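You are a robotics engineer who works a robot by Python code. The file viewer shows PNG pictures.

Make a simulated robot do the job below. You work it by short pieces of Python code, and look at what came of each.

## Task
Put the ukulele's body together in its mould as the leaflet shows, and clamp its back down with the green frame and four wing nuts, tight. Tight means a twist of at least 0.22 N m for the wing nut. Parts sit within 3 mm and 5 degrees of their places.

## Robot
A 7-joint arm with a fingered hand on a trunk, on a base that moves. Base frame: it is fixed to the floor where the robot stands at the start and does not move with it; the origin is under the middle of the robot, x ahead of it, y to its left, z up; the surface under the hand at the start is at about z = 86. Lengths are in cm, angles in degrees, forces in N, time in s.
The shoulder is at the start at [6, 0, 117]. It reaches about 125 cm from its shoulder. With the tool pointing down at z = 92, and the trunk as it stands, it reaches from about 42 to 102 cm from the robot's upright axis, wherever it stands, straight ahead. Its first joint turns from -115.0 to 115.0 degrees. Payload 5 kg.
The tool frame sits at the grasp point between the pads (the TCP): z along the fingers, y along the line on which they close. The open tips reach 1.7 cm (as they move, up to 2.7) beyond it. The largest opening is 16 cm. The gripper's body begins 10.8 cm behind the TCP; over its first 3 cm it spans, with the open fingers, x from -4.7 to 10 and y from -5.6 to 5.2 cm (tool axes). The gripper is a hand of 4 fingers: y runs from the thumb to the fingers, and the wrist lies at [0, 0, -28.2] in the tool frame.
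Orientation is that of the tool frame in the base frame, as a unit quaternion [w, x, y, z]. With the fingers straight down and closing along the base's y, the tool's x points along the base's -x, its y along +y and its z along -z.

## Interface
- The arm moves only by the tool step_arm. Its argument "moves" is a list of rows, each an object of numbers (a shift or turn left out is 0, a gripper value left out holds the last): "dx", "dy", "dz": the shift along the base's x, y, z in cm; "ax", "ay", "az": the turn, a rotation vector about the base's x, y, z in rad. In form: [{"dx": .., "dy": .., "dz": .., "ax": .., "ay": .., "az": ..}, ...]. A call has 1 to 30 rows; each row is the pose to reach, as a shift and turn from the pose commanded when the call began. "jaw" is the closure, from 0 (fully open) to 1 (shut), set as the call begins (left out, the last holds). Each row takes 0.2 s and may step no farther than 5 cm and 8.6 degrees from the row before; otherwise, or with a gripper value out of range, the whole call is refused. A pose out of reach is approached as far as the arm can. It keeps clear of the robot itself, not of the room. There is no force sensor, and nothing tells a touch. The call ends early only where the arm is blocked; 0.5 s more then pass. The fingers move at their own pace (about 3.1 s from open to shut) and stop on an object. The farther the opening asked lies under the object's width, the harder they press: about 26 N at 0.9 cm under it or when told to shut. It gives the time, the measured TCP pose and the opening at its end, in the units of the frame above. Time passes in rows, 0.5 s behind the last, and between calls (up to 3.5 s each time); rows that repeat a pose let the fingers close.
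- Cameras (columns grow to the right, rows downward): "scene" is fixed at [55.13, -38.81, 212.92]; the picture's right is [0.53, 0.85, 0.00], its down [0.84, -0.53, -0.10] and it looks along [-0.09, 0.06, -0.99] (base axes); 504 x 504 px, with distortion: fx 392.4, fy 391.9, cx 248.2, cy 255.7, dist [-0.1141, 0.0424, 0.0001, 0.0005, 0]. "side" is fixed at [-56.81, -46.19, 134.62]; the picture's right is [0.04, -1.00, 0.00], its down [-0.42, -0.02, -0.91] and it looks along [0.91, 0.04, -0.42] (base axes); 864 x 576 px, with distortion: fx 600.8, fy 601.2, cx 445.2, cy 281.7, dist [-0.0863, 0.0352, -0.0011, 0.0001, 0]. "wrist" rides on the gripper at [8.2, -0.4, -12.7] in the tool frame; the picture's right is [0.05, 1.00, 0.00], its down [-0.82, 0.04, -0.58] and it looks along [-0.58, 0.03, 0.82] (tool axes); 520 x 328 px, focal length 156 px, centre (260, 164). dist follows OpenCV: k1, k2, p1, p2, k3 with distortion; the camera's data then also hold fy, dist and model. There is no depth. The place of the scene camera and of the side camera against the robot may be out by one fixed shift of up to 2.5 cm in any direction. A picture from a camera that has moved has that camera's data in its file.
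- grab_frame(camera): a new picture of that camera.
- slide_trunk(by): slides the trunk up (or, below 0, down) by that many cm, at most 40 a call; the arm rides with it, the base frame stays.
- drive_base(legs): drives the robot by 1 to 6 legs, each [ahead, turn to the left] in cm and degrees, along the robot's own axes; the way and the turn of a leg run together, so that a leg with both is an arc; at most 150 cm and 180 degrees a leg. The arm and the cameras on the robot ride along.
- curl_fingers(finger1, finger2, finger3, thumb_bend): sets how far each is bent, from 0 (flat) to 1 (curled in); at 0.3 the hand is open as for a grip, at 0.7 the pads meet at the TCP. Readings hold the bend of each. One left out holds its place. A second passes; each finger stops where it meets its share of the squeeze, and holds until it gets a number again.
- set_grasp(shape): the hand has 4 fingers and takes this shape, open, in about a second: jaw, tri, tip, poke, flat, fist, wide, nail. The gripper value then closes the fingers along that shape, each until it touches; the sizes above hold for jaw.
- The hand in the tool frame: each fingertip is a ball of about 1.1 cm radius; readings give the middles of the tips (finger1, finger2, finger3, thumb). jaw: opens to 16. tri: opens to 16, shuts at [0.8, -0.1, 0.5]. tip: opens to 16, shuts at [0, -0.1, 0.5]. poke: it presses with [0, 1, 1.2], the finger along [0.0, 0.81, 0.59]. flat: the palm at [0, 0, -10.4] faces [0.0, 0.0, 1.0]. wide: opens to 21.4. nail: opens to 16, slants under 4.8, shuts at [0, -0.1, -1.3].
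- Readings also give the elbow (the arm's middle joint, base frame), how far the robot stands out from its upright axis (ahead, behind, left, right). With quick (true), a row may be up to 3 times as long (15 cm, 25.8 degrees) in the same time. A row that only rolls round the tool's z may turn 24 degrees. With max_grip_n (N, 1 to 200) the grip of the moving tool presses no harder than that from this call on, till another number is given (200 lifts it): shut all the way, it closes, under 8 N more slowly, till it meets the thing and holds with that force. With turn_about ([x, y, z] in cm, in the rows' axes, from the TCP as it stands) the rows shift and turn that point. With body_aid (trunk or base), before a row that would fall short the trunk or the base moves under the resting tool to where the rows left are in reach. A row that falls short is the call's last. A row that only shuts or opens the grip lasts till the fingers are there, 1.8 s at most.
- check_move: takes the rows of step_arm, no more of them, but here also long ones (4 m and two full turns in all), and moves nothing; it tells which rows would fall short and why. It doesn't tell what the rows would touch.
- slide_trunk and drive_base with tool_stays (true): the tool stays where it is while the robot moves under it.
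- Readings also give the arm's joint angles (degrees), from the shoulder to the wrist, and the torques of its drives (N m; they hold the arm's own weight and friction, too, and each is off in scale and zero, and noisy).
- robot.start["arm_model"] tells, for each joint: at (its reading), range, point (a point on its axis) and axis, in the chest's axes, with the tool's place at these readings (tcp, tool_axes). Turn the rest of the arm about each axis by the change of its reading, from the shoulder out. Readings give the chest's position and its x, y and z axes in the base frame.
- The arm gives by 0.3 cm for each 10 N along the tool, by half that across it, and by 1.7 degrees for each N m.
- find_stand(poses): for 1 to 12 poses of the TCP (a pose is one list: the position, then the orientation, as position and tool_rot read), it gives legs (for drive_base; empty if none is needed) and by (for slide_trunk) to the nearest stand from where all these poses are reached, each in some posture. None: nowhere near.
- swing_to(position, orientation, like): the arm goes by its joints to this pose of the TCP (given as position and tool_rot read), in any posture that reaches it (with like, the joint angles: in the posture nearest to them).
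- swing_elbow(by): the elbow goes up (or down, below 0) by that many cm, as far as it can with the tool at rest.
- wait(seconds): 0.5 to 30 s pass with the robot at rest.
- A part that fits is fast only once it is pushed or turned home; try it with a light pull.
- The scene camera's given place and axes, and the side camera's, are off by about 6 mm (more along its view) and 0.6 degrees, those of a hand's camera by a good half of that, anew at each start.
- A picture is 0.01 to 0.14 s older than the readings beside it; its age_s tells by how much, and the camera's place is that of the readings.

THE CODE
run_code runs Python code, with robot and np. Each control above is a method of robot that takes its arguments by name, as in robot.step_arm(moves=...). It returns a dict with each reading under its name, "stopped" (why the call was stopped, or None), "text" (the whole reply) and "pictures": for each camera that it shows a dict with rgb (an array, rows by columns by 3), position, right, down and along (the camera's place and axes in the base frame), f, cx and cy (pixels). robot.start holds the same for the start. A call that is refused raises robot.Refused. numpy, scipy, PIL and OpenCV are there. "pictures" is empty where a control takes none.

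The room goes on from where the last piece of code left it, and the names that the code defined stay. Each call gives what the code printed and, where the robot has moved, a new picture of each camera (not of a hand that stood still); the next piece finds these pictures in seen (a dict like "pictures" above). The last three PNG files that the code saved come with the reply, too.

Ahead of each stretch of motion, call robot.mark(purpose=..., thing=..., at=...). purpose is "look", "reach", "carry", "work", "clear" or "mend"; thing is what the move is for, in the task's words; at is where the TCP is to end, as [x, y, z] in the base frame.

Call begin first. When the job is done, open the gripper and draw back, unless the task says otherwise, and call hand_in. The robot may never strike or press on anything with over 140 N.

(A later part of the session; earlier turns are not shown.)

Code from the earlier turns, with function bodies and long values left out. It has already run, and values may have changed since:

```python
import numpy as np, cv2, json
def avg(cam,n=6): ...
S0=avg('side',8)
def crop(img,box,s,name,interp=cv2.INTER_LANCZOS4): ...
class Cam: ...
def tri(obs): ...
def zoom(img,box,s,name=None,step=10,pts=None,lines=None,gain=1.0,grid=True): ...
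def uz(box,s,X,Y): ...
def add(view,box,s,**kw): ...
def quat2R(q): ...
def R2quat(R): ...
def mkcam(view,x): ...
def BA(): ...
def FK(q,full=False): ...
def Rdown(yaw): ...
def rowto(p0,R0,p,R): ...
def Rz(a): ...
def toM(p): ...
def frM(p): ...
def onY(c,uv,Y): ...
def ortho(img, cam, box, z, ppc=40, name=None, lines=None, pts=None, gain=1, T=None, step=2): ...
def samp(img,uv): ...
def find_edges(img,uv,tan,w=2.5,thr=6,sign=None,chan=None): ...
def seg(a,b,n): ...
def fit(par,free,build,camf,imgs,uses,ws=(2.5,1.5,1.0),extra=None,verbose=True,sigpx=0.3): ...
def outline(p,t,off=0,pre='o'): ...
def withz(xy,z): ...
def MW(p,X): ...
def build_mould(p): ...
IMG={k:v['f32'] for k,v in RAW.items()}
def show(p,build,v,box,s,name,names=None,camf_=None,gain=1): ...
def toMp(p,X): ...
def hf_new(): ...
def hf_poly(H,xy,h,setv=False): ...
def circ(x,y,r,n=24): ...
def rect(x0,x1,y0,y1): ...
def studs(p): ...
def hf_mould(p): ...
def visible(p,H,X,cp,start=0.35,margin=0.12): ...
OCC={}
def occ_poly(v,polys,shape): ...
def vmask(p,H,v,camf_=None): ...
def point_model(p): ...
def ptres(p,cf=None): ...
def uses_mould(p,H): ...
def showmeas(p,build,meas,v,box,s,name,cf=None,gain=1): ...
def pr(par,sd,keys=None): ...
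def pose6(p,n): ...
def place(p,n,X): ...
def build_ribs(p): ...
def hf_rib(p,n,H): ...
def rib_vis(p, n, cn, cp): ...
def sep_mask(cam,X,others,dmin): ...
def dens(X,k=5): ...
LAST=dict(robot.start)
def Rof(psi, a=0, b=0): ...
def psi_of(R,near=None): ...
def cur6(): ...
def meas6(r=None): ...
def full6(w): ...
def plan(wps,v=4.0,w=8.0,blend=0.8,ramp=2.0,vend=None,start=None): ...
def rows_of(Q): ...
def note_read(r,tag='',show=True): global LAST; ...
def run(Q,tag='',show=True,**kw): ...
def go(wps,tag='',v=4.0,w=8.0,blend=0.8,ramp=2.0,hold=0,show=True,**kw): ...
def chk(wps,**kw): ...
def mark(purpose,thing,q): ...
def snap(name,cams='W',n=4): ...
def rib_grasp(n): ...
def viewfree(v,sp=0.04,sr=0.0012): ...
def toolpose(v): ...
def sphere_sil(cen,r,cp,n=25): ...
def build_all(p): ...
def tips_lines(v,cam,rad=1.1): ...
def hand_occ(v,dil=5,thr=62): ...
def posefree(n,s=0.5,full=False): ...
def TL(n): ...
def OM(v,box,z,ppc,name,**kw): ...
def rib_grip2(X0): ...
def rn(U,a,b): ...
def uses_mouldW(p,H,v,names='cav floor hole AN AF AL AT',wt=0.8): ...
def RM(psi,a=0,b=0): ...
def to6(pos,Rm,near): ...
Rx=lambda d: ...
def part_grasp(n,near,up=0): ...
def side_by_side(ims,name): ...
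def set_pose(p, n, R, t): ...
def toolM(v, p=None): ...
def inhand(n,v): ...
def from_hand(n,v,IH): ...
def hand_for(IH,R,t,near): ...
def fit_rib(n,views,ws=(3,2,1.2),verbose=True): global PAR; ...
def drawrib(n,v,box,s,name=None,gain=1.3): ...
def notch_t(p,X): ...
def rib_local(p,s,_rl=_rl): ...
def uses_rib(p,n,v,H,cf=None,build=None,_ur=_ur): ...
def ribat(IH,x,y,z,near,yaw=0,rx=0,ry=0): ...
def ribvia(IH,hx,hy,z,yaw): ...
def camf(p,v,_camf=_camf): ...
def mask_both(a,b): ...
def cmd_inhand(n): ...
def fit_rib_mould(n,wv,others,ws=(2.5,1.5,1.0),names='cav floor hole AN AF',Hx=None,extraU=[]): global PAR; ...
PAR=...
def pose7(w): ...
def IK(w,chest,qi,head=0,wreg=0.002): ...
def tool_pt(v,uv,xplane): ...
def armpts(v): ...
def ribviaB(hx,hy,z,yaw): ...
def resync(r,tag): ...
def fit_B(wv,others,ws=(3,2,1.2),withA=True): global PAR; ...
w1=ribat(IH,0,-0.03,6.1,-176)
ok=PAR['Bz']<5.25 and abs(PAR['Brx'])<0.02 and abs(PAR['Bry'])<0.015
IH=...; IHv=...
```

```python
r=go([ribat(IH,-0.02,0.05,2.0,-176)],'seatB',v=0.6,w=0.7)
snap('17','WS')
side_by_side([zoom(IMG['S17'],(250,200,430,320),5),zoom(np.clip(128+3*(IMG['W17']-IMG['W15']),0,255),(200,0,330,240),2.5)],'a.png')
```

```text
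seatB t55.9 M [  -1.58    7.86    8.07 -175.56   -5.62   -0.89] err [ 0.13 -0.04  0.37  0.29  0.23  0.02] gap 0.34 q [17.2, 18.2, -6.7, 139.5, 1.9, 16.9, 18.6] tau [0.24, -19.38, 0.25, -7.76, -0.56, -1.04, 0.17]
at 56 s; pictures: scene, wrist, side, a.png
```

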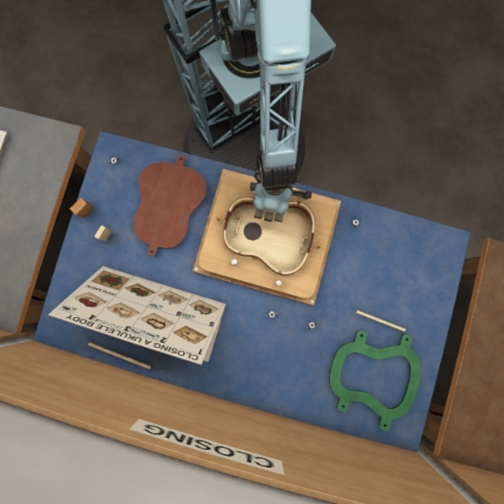

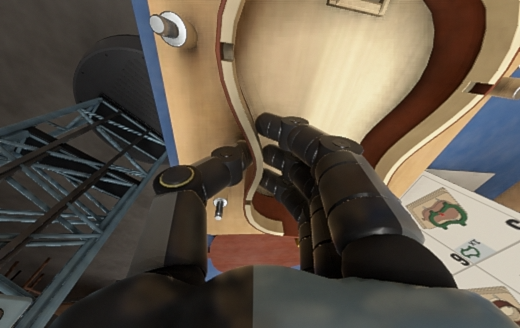

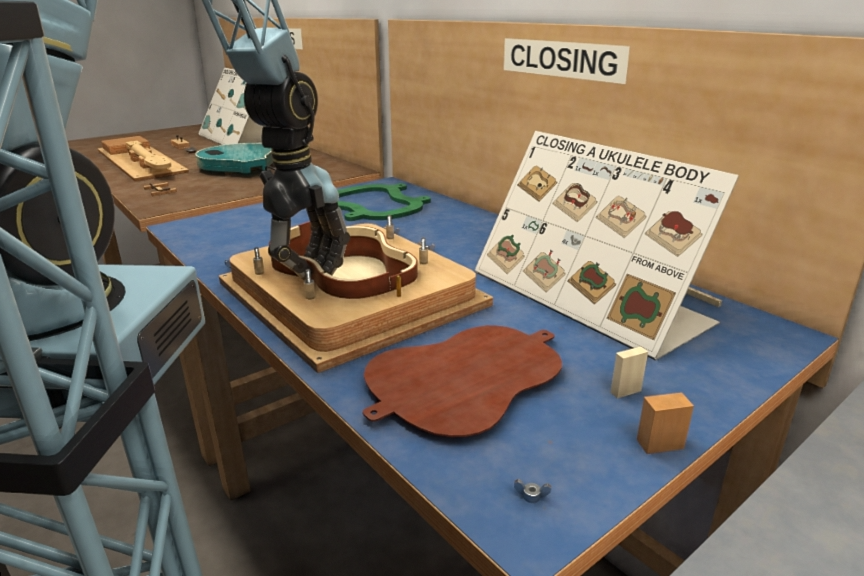

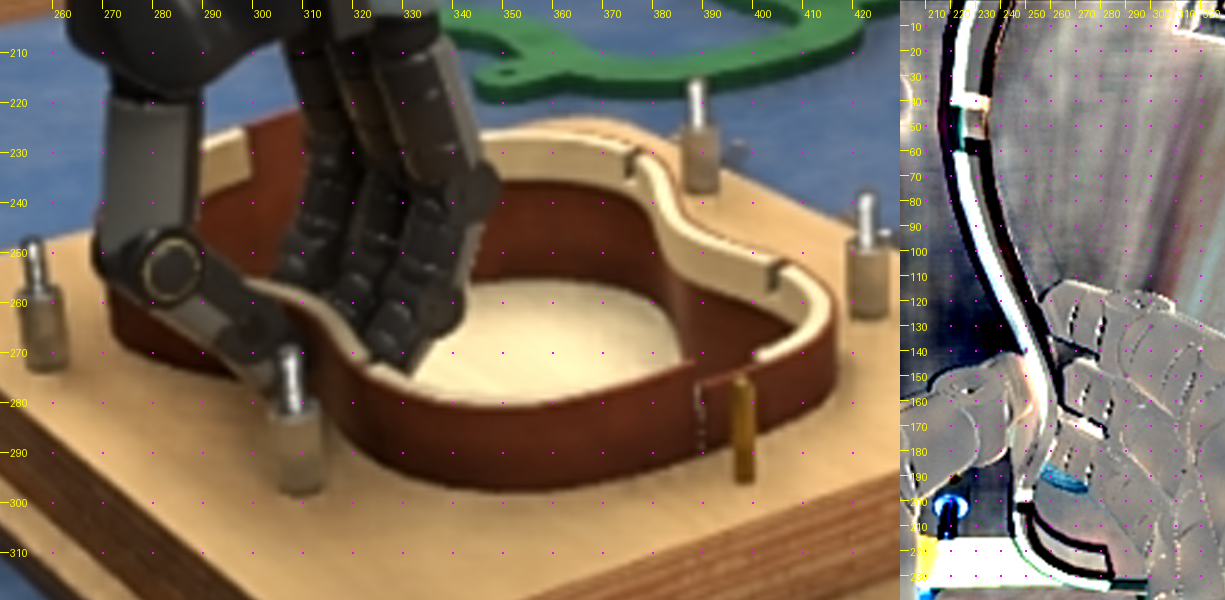

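```python
snap('17','C'); hand_occ('W17'); viewfree('W17'); OCC['S17']=np.roll(OCC['S15'],20,0); OCC['C17']=np.roll(OCC['C13'],6,0)|OCC['C13']
PAR.update(Ax=-0.03,Ay=-0.03,Aa=-0.001)
from_hand('B','W17',IHv); print({k:round(PAR[k],3) for k in('Bx','By','Bz','Ba','Brx','Bry')})
a=drawrib('B','S17',(265,205,425,310),6)
print(LAST['fingertips'])
side_by_side([a,zoom(IMG['C17'],(215,190,325,280),7)],'a.png')
drawrib('B','W17',(190,0,400,250),4,'b.png')
```

```text
{'Bx': np.float64(0.03), 'By': np.float64(0.116), 'Bz': np.float64(2.297), 'Ba': np.float64(0.002), 'Brx': np.float64(0.005), 'Bry': np.float64(0.005)}
[[3.0, 0.38, 0.54], [-0.01, 1.08, 0.46], [-3.03, 0.76, 0.53], [-0.02, -1.57, 0.46]]
at 56 s; pictures: a.png, b.png
```

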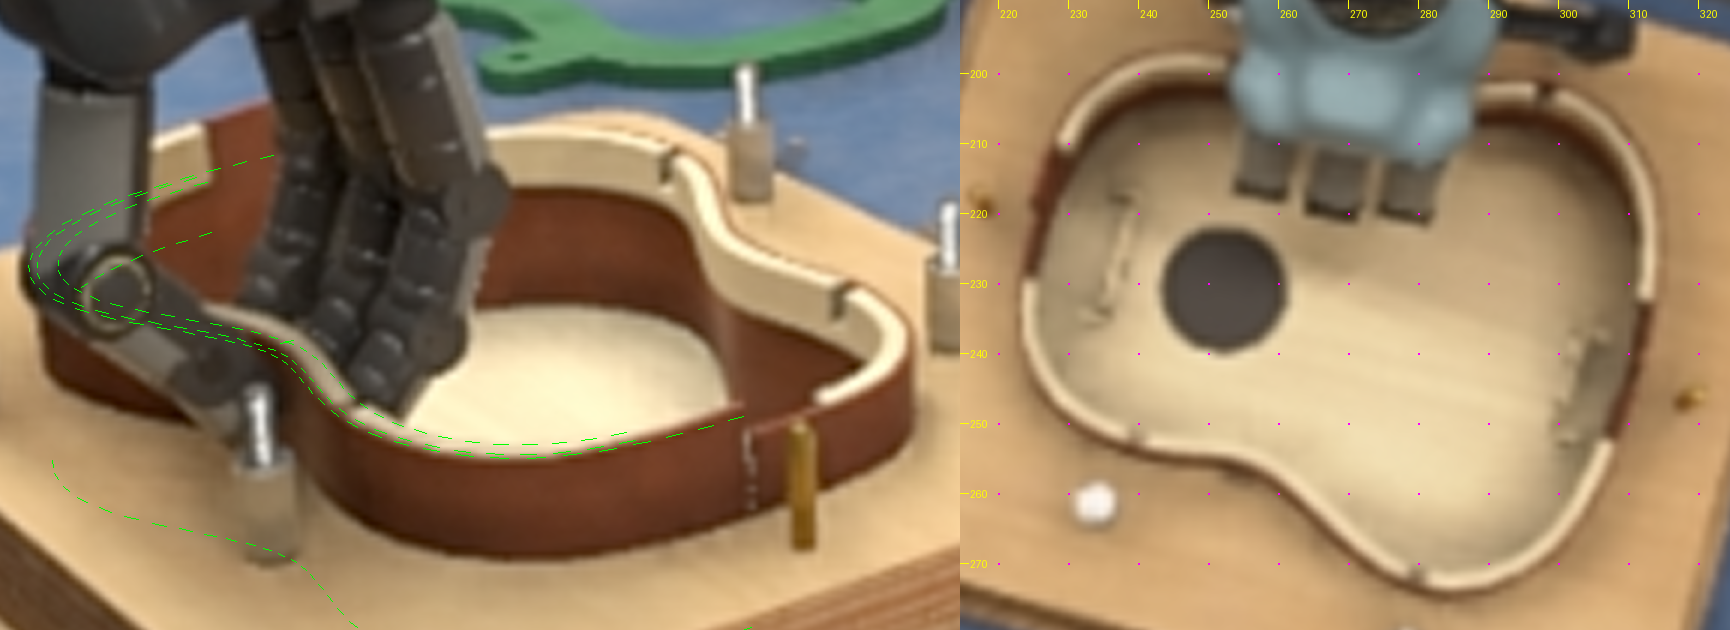

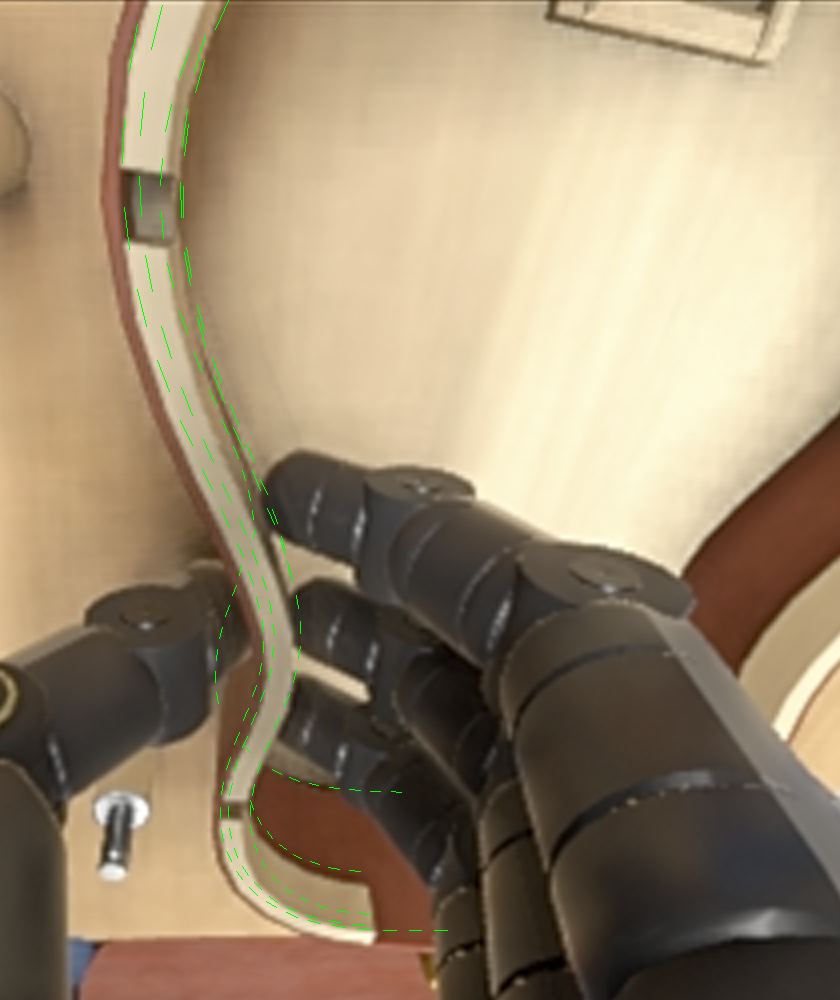

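```python
q=cur6()
mark('clear','second rib (side)',q+[0,0,5,0,0,0])
run([q+[0,0,0.3,0,0,0],q+[0,0,0.45,0,0,0],q+[0,0,0.55,0,0,0],q+[0,0,0.6,0,0,0],q+[0,0,0.8,0,0,0],q+[0,0,2,0,0,0],q+[0,-0.1,3.6,0,0,0],q+[0,-0.2,5,0,0,0],q+[0,-0.2,5.5,0,0,0]],'openB',jaw=0.76)
snap('18','WSC')
side_by_side([zoom(IMG['S18'],(250,200,430,320),5),zoom(IMG['W18'],(180,0,480,240),2.5)],'a.png')
```

```text
openB t58.1 M [  -1.55    7.65   13.36 -175.61   -5.76   -0.96] err [ 0.16 -0.05  0.16  0.24  0.09 -0.05] gap 3.89 q [15.8, 11.7, -8.2, 138.1, 0.4, 24.6, 19.9] tau [-0.71, -19.8, -0.06, -9.07, -0.78, 0.22, 0.26]
at 58 s; pictures: scene, wrist, side, a.png
```

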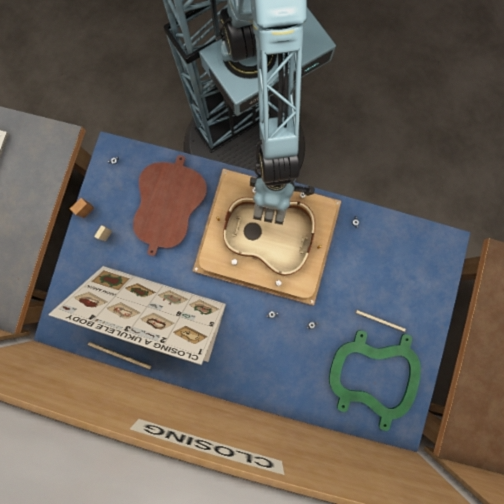

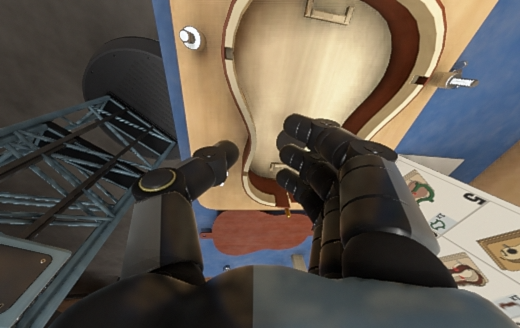

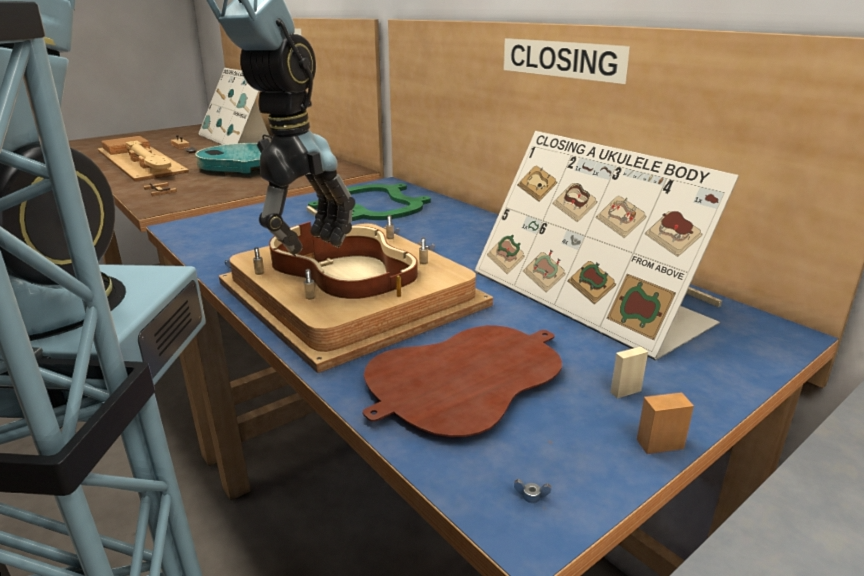

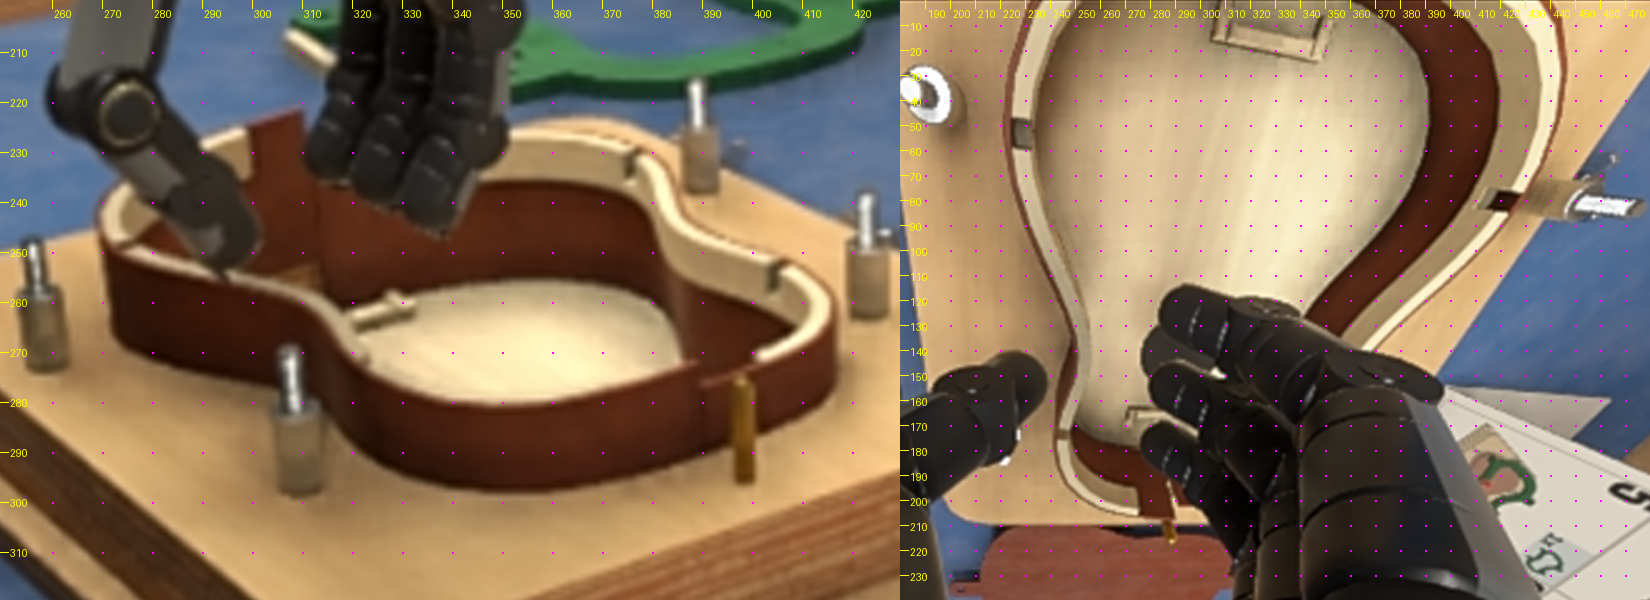

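```python
hand_occ('W18'); viewfree('W18')
occ_poly('S18',[[(256,130),(355,130),(352,235),(340,249),(310,238),(309,205),(290,205),(290,232),(303,244),(298,257),(288,255),(256,222)]],S0['rgb'].shape); OCC['C18']=OCC['C17']
PAR.update(Bx=0.1,By=-0.1,Bz=3.4,Ba=0,Brx=-0.06,Bry=-0.05)
meas=fit_B('W18',['S18','C18'],ws=(3,2,1.5,1.0),withA=False)
R,t=pose6(PAR,'B'); top=R@np.array([12.8,3.9,PAR['rh']])+t; print(top)
q=cur6()
mark('mend','second rib (side): press its high end home',[top[0],top[1],9.95])
w=[top[0],top[1],13.2,-170,0,0]
go([[q[0]+5,q[1]-1,14.2,-174,-3,0],w],'toTail',jaw=1.0,max_grip_n=10,v=2.5,hold=1)
print(LAST['fingertips'])
go([[top[0],top[1],top[2]+1.7-1.0,-170]],'pressTail',v=0.4,ramp=1)
snap('19','WS')
side_by_side([drawrib('B','S18',(250,200,430,320),4.5),zoom(IMG['S19'],(250,200,430,320),4.5)],'a.png')
```

```text
{'Bx': (0.042, 0.012), 'By': (-0.103, 0.014), 'Ba': (-0.001, 0.001), 'Bz': (3.602, 0.017), 'Brx': (-0.057, 0.002), 'Bry': (-0.053, 0.001), 'W18dx': (0.016, 0.025), 'W18dy': (-0.068, 0.025), 'W18dz': (0.036, 0.021), 'W18rx': (-0.002, 0.001), 'W18ry': (0.0, 0.001), 'W18rz': (-0.001, 0.001)}
[12.494  4.164 10.461]
toTail t60.4 M [  12.63    4.     13.37 -169.96   -0.47    0.01] err [ 0.14 -0.16  0.17  0.04 -0.47  0.01] gap 0.0 q [9.0, 22.2, -3.7, 120.4, 1.9, 37.1, 24.3] tau [-1.16, -28.41, 0.25, -9.01, -0.62, 0.29, 0.13] 
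[[3.02, 0.6, 0.62], [0.03, 0.79, 0.72], [-2.93, 0.61, 0.58], [-0.06, -1.2, 0.41]]
pressTail t62.1 M [  12.61    4.09   11.28 -169.86   -0.25   -0.05] err [ 0.11 -0.07  0.12  0.14 -0.25 -0.05] gap 0.0 q [9.1, 24.1, -3.6, 121.0, 2.2, 34.7, 24.1] tau [-1.39, -29.15, 0.05, -8.73, -0.7, 0.29, 0.13]
at 62 s; pictures: scene, wrist, side, a.png
```

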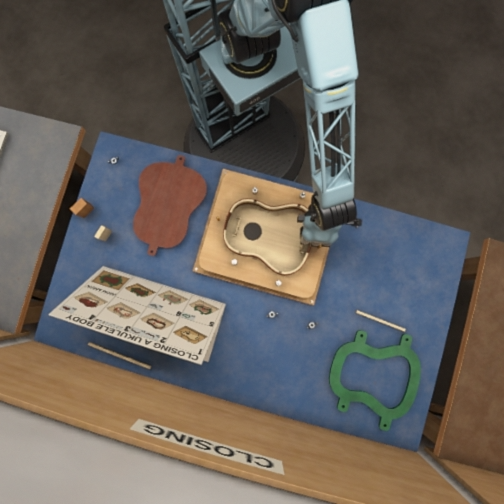

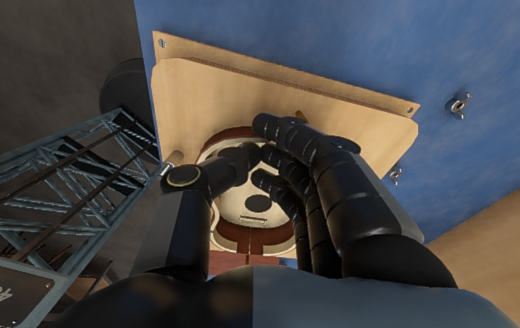

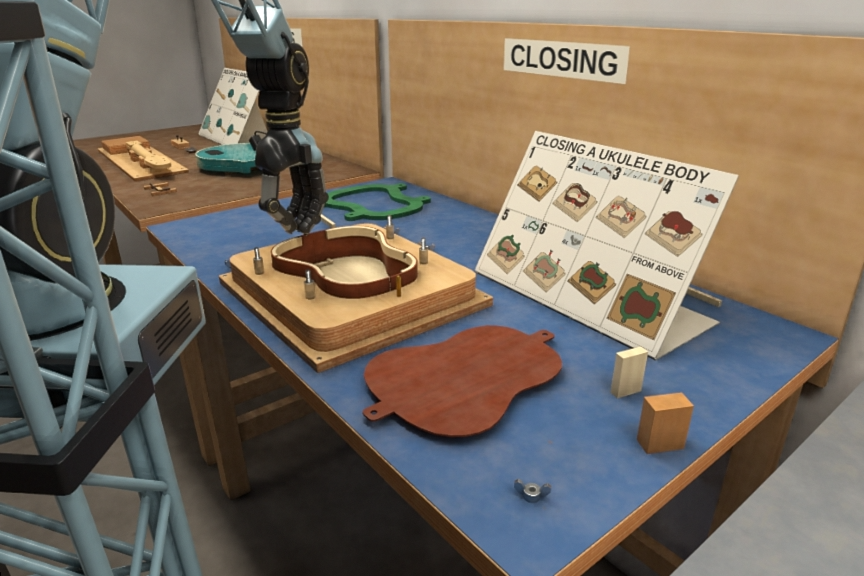

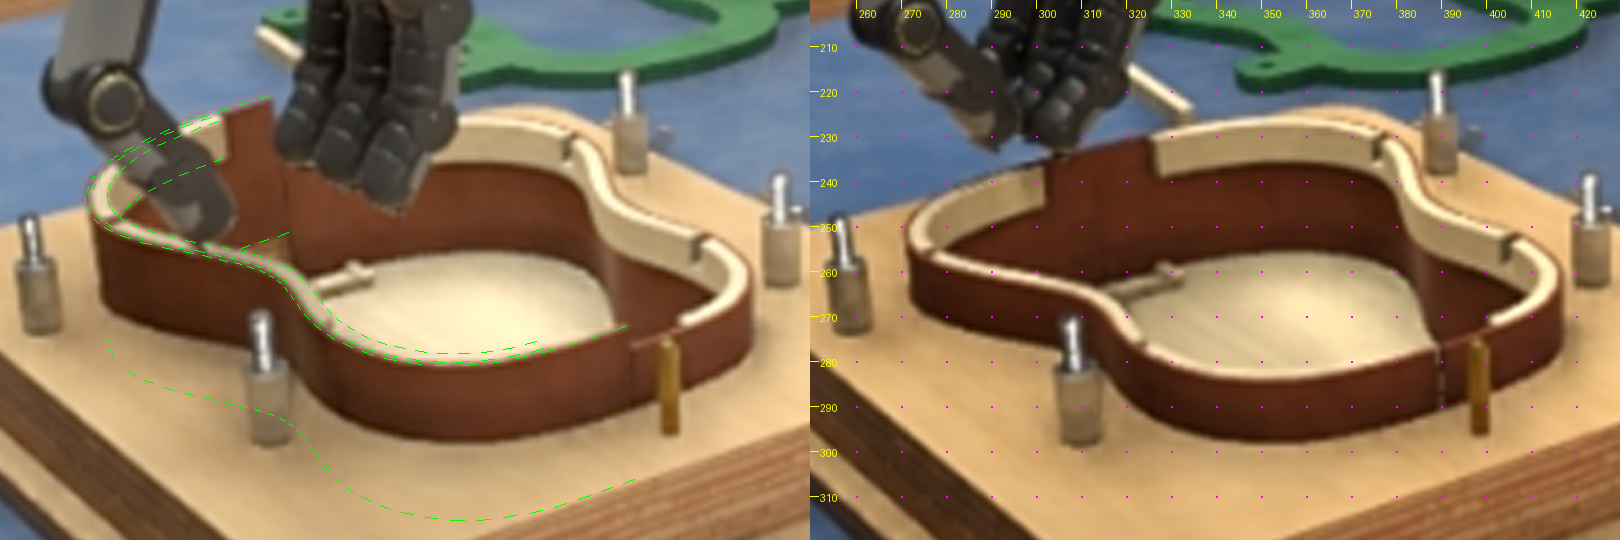

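```python
snap('19','C')
EDG=[(a,b) for a in range(8) for b in range(a+1,8) if bin(a^b).count('1')==1]
def box_corners(p,n):
    L,W,Hh=p[n+'L'],p[n+'W'],p[n+'H']
    return np.array([[(i&1)-.5,((i>>1)&1)-.5,(i>>2)&1] for i in range(8)])*[L,W,Hh]
BOXES=[]
def build_boxes(p,names=None):
    c={}
    for n in names or BOXES:
        C=box_corners(p,n)
        for k,(a,b) in enumerate(EDG):
            ln=np.linalg.norm(C[a]-C[b]); N=BOXN[n][k]; e=min(0.25,0.2/ln+0.02)
            c['%s_%d'%(n,k)]=place(p,n,seg(C[a]+(C[b]-C[a])*e,C[b]-(C[b]-C[a])*e,N))
    return c
BOXN={}
def newbox(n,L,W,Hh,x,y,a,z=0):
    PAR.update({n+'L':L,n+'W':W,n+'H':Hh,n+'x':x,n+'y':y,n+'a':a,n+'z':z,n+'rx':0,n+'ry':0})
    C=box_corners(PAR,n); BOXN[n]=[int(np.clip(np.linalg.norm(C[a_]-C[b])*2.5,3,36)) for a_,b in EDG]
    if n not in BOXES: BOXES.append(n)
def box_vis(p,n,cp):
    R,t=pose6(p,n); c=(toMp(p,cp)-t)@R; C=box_corners(p,n); out=[]
    for k,(a,b) in enumerate(EDG):
        f=[]
        for ax in range(3):
            if (a^b)>>ax&1: continue
            s=1 if (a>>ax)&1 else -1; f.append(s*(c[ax]-C[a][ax])>0)
        out.append(sum(f))
    return out
def uses_box(p,n,v,Hh=None,dmin=1.6,thr=8,skip=()):
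    cam=camf(p,v); vis=box_vis(p,n,cam.p); cv_=build_boxes(p,[n]); U=[]; vm=vmask(p,hf_new() if Hh is None else Hh,v)
    for k,(a,b) in enumerate(EDG):
        if not vis[k] or k in skip: continue
        X=cv_['%s_%d'%(n,k)]; uv=cam.proj(X)
        if np.linalg.norm(uv[0]-uv[-1])<1.2: continue
        oth=[dens(cv_['%s_%d'%(n,j)],8) for j,(c_,d_) in enumerate(EDG) if j!=k and vis[j] and (c_^d_)==(a^b)]
        m=sep_mask(cam,X,oth,dmin)
        U.append(('%s_%d'%(n,k),v,(lambda X,uv,m=m:m&vm(X,uv)),dict(thr=thr)))
    return U
def drawbox(ns,v,box,s,name=None,gain=1.2,extra=[]):
    c=camf(PAR,v); L=list(extra)
    for n in ns:
        vis=box_vis(PAR,n,c.p); C=place(PAR,n,box_corners(PAR,n))
        for k,(a,b) in enumerate(EDG):
            if vis[k]:
                uv=c.proj(seg(C[a],C[b],12)); L+=[([uv[i],uv[i+1]],(255,0,0)) for i in range(0,11,2)]
    return zoom(IMG[v],box,s,name,lines=L,gain=gain,grid=False)
def fit_box(n,views,dims=False,full=False,ws=(2.5,1.5,1.0),Hh=None,verbose=True,extra=None,fr_add={},**kw):
    global PAR
    for i,w in enumerate(ws):
        fr=posefree(n,1.0,full); fr.update(fr_add)
        if dims: fr.update({n+k:(PAR[n+k],0.3) for k in 'LWH'})
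        U=sum([uses_box(PAR,n,v,Hh,**kw) for v in views],[])
        PAR,sd,meas=fit(PAR,fr,lambda p:build_boxes(p,[n]),camf,IMG,U,ws=(w,),verbose=False,extra=extra)
    if verbose: pr(PAR,sd)
    return meas
newbox('nb',5.0,2.85,6.42,-60.6,-7.85,np.radians(60.5)); newbox('tb',4.3,1.5,6.42,-51.05,-13.85,np.radians(76))
fit_box('nb',['S','C'],dims=True); fit_box('tb',['S','C'],dims=True)
newbox('s0',16.8,0.65,1.2,41.95,-15.55,0.003); fit_box('s0',['W0','W1','W2'],dims=True,dmin=1.3)
newbox('sb',PAR['s0L'],PAR['s0W'],PAR['s0H'],42.0,-16.4,-0.1); fit_box('sb',['W4','W6'],dmin=1.3); fit_box('sb',['W4','W6','C13','S13'],dmin=1.0,ws=(1.5,1))
newbox('lb',21.7,PAR['s0W'],PAR['s0H'],-35.1,-49.9,-0.056); fit_box('lb',['C'],dmin=0.5,fr_add={'lbL':(21.7,.3)})
side_by_side([drawbox(['nb','tb'],'S',(600,335,705,460),4.5),drawbox(['sb'],'W6',(270,0,340,140),4),drawbox(['s0'],'W1',(125,80,195,170),6)],'a.png')
side_by_side([OM('W10',(-14,-8,-4,4),PAR['hf']+0.6,80,None,step=1),OM('W13',(9,15,-4,4),PAR['hf']+0.6,80,None,step=1),OM('W0',(9,15,-4,4),PAR['hf']+0.6,80,None,step=1)],'b.png')
```

```text
{'nbx': (-60.394, 0.007), 'nby': (-7.735, 0.012), 'nba': (1.07, 0.004), 'nbL': (4.966, 0.015), 'nbW': (2.788, 0.016), 'nbH': (6.464, 0.012)}
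{'tbx': (-50.944, 0.01), 'tby': (-13.728, 0.014), 'tba': (1.293, 0.008), 'tbL': (4.148, 0.028), 'tbW': (1.516, 0.019), 'tbH': (6.468, 0.017)}
{'s0x': (41.451, 0.076), 's0y': (-15.584, 0.011), 's0a': (0.005, 0.001), 's0L': (16.182, 0.152), 's0W': (0.839, 0.011), 's0H': (1.149, 0.014)}
{'sbx': (41.749, 0.029), 'sby': (-16.446, 0.005), 'sba': (-0.098, 0.001)}
{'sbx': (41.743, 0.028), 'sby': (-16.441, 0.005), 'sba': (-0.098, 0.001)}
{'lbx': (-35.243, 0.042), 'lby': (-49.85, 0.013), 'lba': (-0.069, 0.002), 'lbL': (21.688, 0.082)}
at 62 s; pictures: a.png, b.png
```

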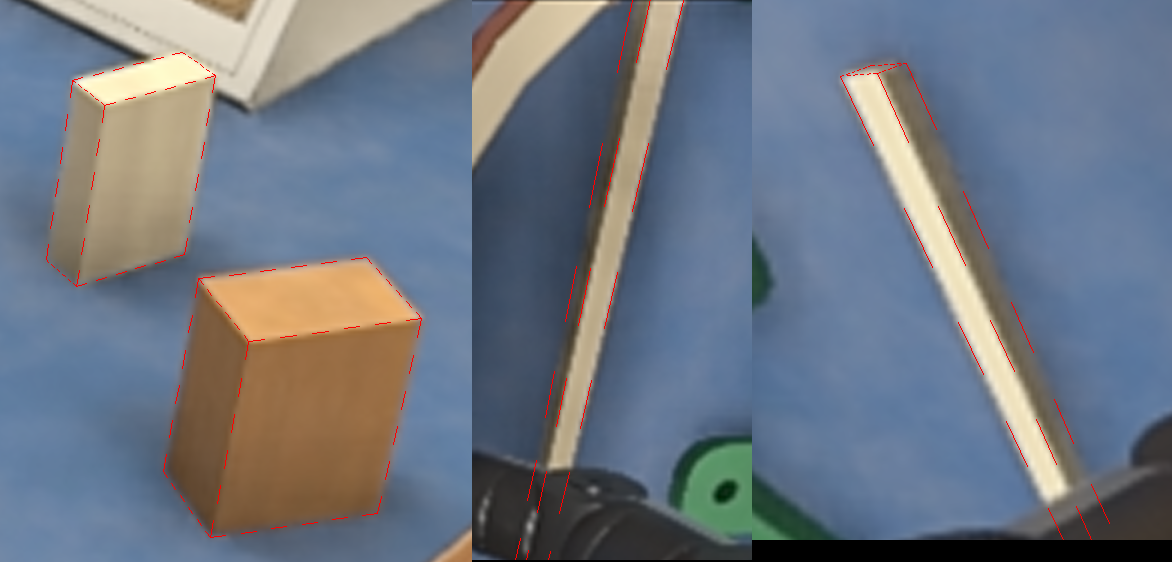

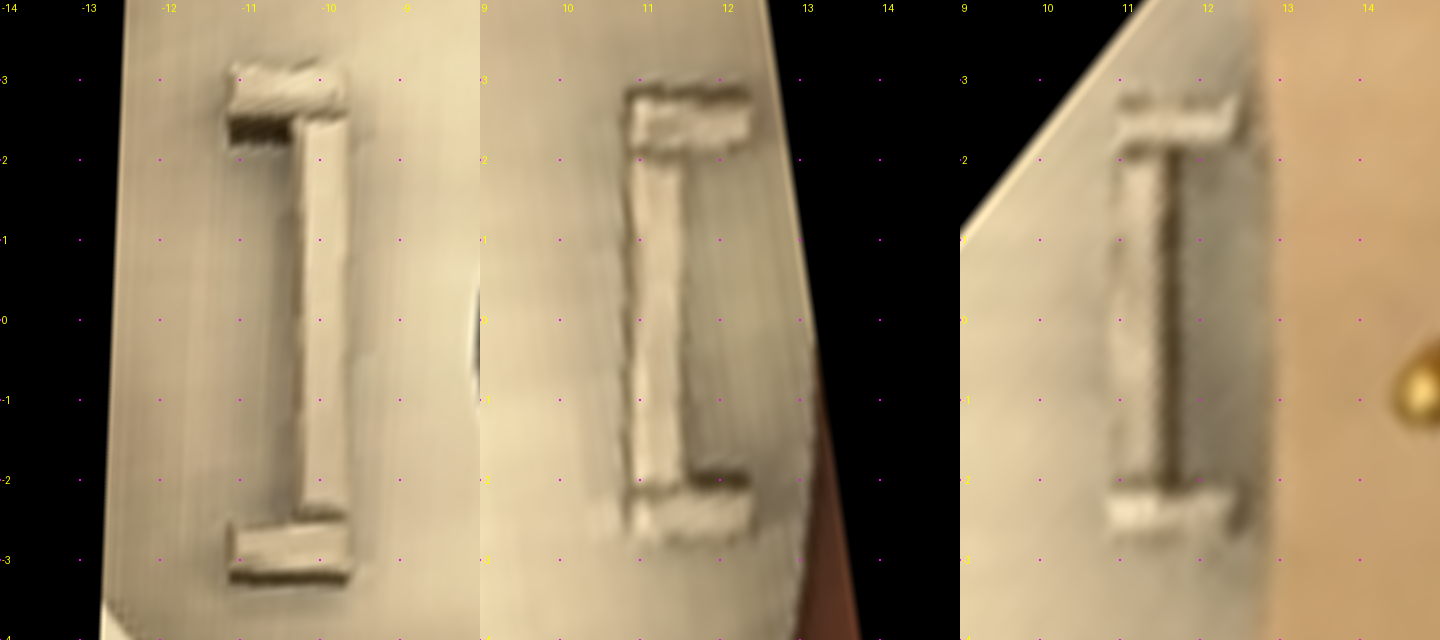

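```python
PAR.update(sbL=16.75,sbW=0.72,sbH=1.17,sbx=41.97,sby=-16.46)
q=cur6(); ps=-180+np.degrees(PAR['sba'])
mark('reach','short brace',[PAR['sbx'],PAR['sby'],0.2])
go([[q[0]+1,q[1],14,-171],[30,-8,13,-180],[PAR['sbx'],PAR['sby'],8,ps]],'overShort',v=4)
r=robot.set_grasp(shape='nail'); note_read(r,'nail'); print(r['fingertips'])
q=cur6()
r=run([q+[0,0,-4*(1-np.cos(np.pi*k/12))/2,0,0,0] for k in range(1,13)],'nailpre',jaw=0.875); print(r['fingertips'],r['bend'])
snap('20','WS'); hand_occ('W20'); viewfree('W20')
c=camf(PAR,'W20'); c2=camf(PAR,'S20')
side_by_side([drawbox(['sb'],'W20',(130,20,440,280),3,extra=tips_lines('W20',c)),zoom(IMG['S20'],(280,130,390,235),7,lines=tips_lines('S20',c2),gain=1.5)],'a.png')
```

```text
overShort t64.9 M [  42.18  -16.54    8.09 -185.44    0.11   -0.05] err [ 0.21 -0.08  0.09  0.19  0.11 -0.05] gap 0.0 q [1.8, 60.6, -6.6, 54.5, 6.4, 65.3, 46.1] tau [-0.91, -49.71, -0.2, -12.91, -0.64, 0.33, 0.2] 
nail t65.8 M [  42.18  -16.52    8.1  -185.3    -0.11    0.05] err [ 0.21 -0.06  0.1   0.33 -0.11  0.05] gap 15.99 q [1.8, 60.4, -6.6, 54.9, 6.4, 64.9, 46.1] tau [-1.03, -49.46, -0.88, -12.72, -0.77, 0.26, 0.23] 
[[2.97, 11.77, -0.88], [-0.06, 8.51, 0.86], [-2.92, 11.76, -0.78], [0.02, -8.41, 0.81]]
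nailpre t71.3 M [  42.04  -16.55    4.19 -185.3     0.      0.  ] err [ 0.07 -0.09  0.19  0.33  0.    0.  ] gap 2.01 q [1.8, 62.7, -6.5, 55.3, 6.6, 62.2, 46.0] tau [-0.86, -49.05, -1.63, -13.94, -0.75, 0.1, 0.18] 
[[2.97, 12.52, -1.46], [-0.03, 1.99, -1.12], [-3.0, 12.15, -1.26], [0.02, -2.21, -1.38]] [0.02, 0.71, 0.03, 0.55]
at 71 s; pictures: scene, wrist, side, a.png
```

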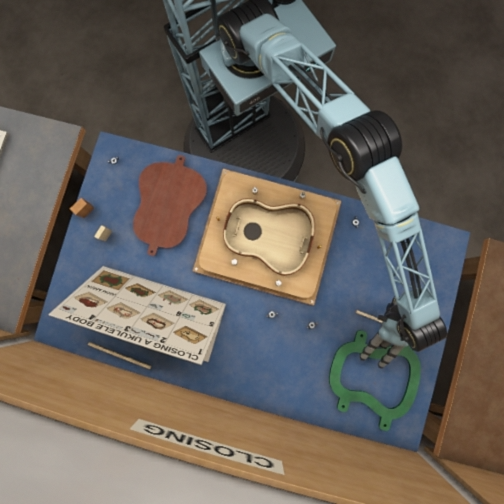

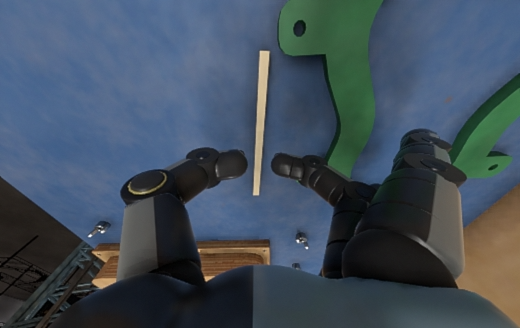

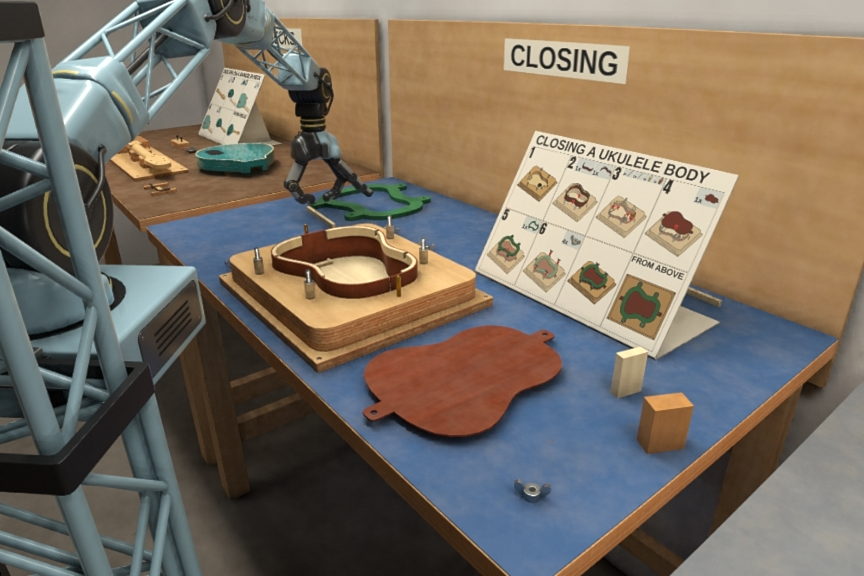

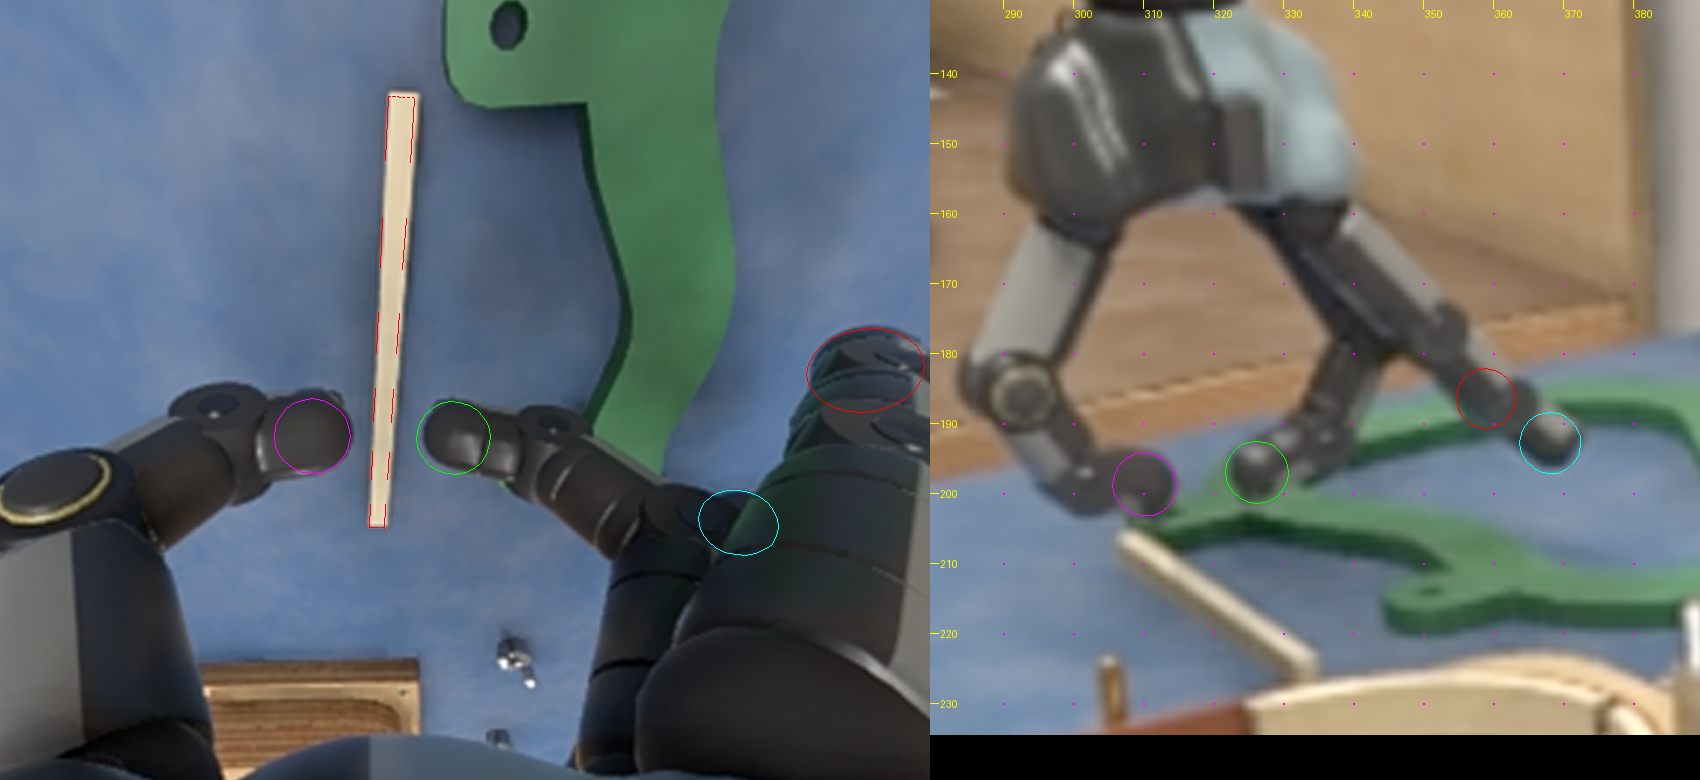

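```python
fit_box('sb',['W20'],fr_add={'sbL':(16.75,.3),'sbW':(.72,.1)},dmin=1.3)
q=cur6()
Q=plan([[q[0],q[1],3.0,q[3]+180]],v=4,w=20,ramp=2); Q[:,2]=q[2]; 
run(Q,'turn')
snap('21','W'); hand_occ('W21'); viewfree('W21')
for v in('W20','W21'): 
    OCC[v][:195,250:272]=0
fit_box('sb',['W21'],fr_add={'sbL':(16.75,.3),'sbW':(.72,.1)},dmin=1.3)
print([tool_pt('W21',uv,xp).round(2).tolist() for uv,xp in[((146,184),1.5),((201,155),1.25),((314,161),1.05)]],LAST['fingertips'])
side_by_side([drawbox(['sb'],v,(215,35,305,205),6,gain=1.7) for v in('W20','W21')],'a.png')
```

```text
{'sbx': (42.108, 0.019), 'sby': (-16.519, 0.005), 'sba': (-0.1, 0.001), 'sbL': (16.687, 0.038), 'sbW': (0.809, 0.009)}
turn t74.1 M [ 42.07 -16.57   4.16  -5.44  -0.05  -0.11] err [ 0.1  -0.11  0.16  0.19 -0.05 -0.11] gap 2.01 q [17.1, 65.4, 28.9, 55.2, -28.8, 65.3, -117.6] tau [-1.57, -50.2, 6.79, -11.17, -0.53, 0.22, 0.18] 
{'sbx': (41.983, 0.018), 'sby': (-16.532, 0.011), 'sba': (-0.1, 0.001), 'sbL': (16.669, 0.037), 'sbW': (0.826, 0.024)}
[[1.5, -6.65, -5.87], [1.25, -4.65, -2.14], [1.05, 4.47, -1.99]] [[2.97, 12.52, -1.46], [-0.03, 1.99, -1.12], [-3.0, 12.15, -1.26], [0.02, -2.21, -1.38]]
at 74 s; pictures: scene, wrist, side, a.png
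```

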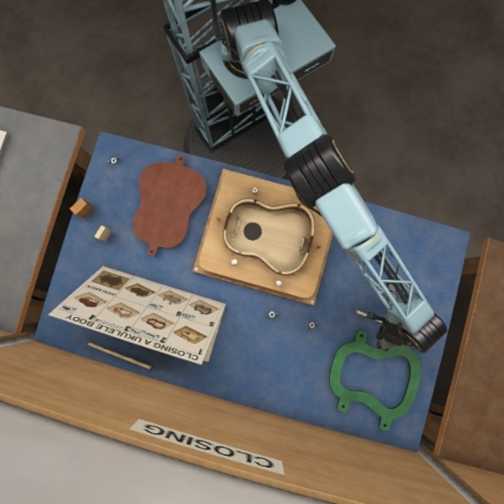

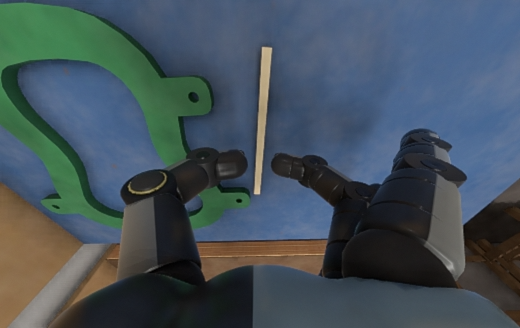

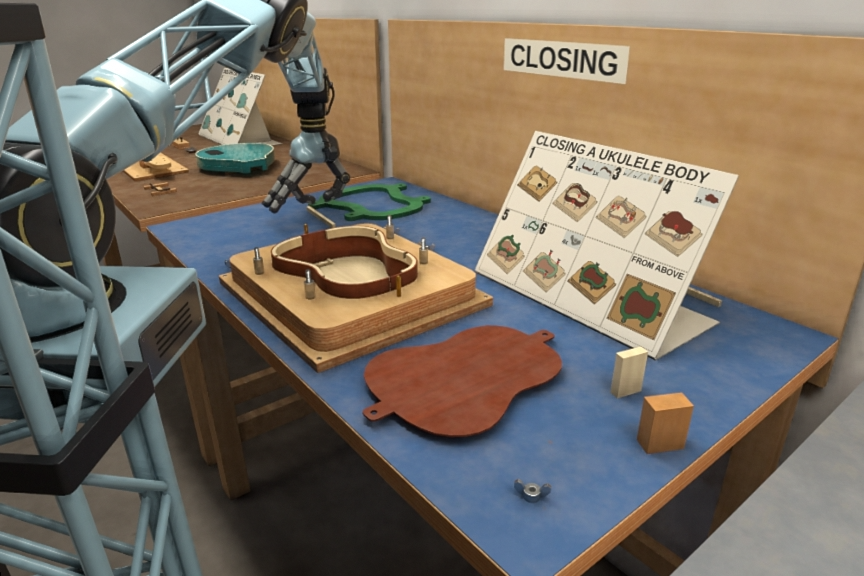

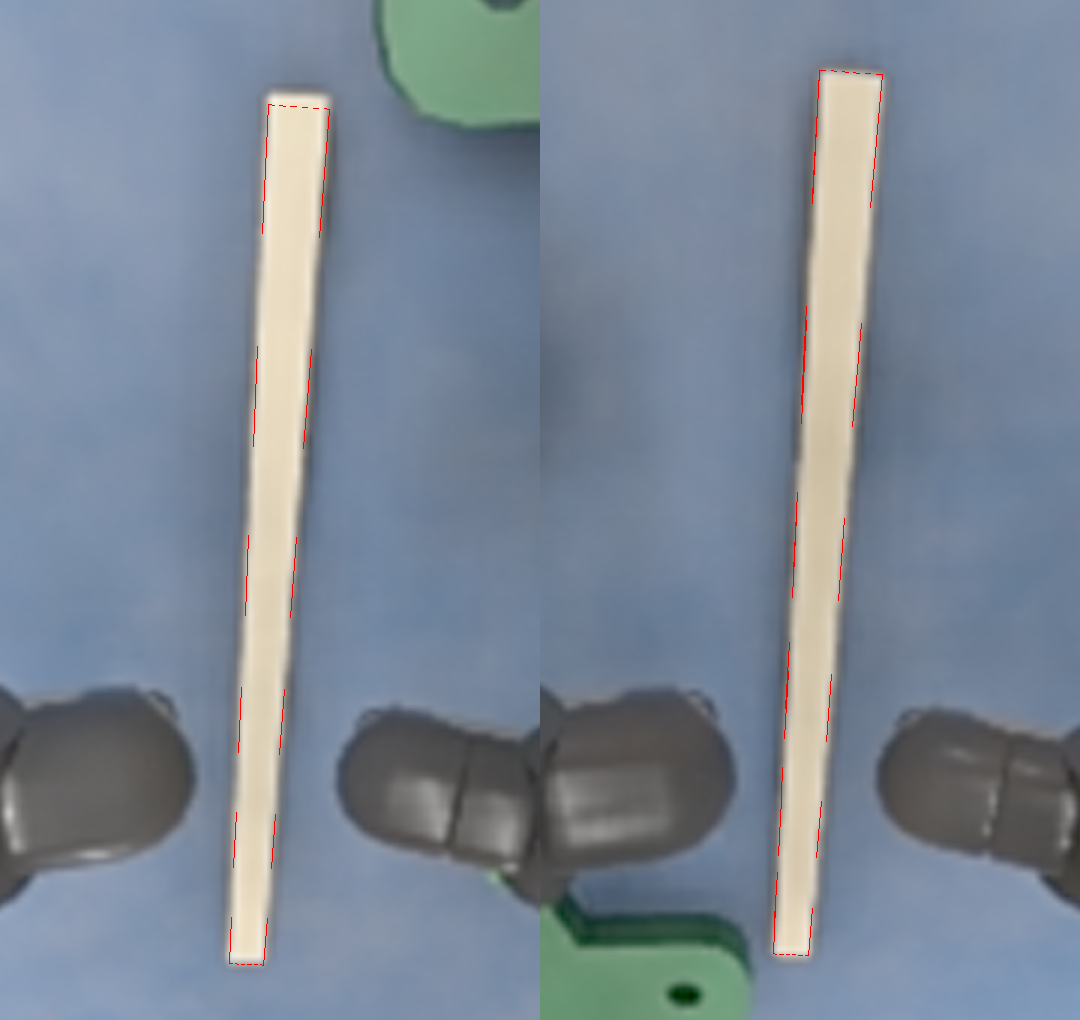

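```python
PAR.update(sbL=16.68,sbW=0.79,sbx=42.045,sby=-16.525,sba=-0.1)
def force_est(r,base):
    # vertical force (N, up) from the change of the pitch joints' torques
    q=np.array(r['joint angles']); J=np.zeros((7,3)); p0=FK(q)[0]
    for i in range(7):
        d=q.copy(); d[i]+=0.1; J[i]=(FK(d)[0]-p0)/np.radians(0.1)/100
    dt=np.array(r['joint torques'])-np.array(base['joint torques']); w=np.array([1,0.7,1,1,2,3,3])
    return np.linalg.lstsq(J*w[:,None],-dt*w,rcond=None)[0]
r0=go([[41.96,-16.44,0.5,-5.7]],'down1',v=1.2)
r=go([[41.96,-16.44,-0.05,-5.7]],'down2',v=0.25,ramp=1); print(force_est(r,r0),r['fingertips'])
snap('22','WS',3)
c2=camf(PAR,'S22'); side_by_side([zoom(IMG['W22'],(200,110,330,210),6,gain=1.6),zoom(IMG['S22'],(290,185,350,235),12,lines=tips_lines('S22',c2),gain=1.5)],'a.png')
```

```text
down1 t75.6 M [ 41.96 -16.58   0.57  -5.55  -0.05  -0.11] err [ 0.   -0.14  0.07  0.15 -0.05 -0.11] gap 2.01 q [16.8, 67.6, 28.1, 55.3, -29.2, 63.0, -117.1] tau [-0.77, -50.78, 7.28, -11.26, -0.55, 0.34, 0.15] 
down2 t76.8 M [ 42.22 -16.61   0.17  -5.55  -0.05  -0.11] err [ 0.26 -0.17  0.22  0.15 -0.05 -0.11] gap 2.01 q [16.8, 68.0, 28.0, 55.1, -29.2, 62.7, -117.1] tau [-0.58, -50.13, 7.28, -11.21, -0.53, 0.34, 0.23] 
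[-0.057  0.085  0.579] [[2.97, 12.52, -1.46], [-0.03, 1.99, -1.12], [-3.0, 12.15, -1.26], [0.02, -2.21, -1.38]]
at 77 s; pictures: scene, wrist, side, a.png
```

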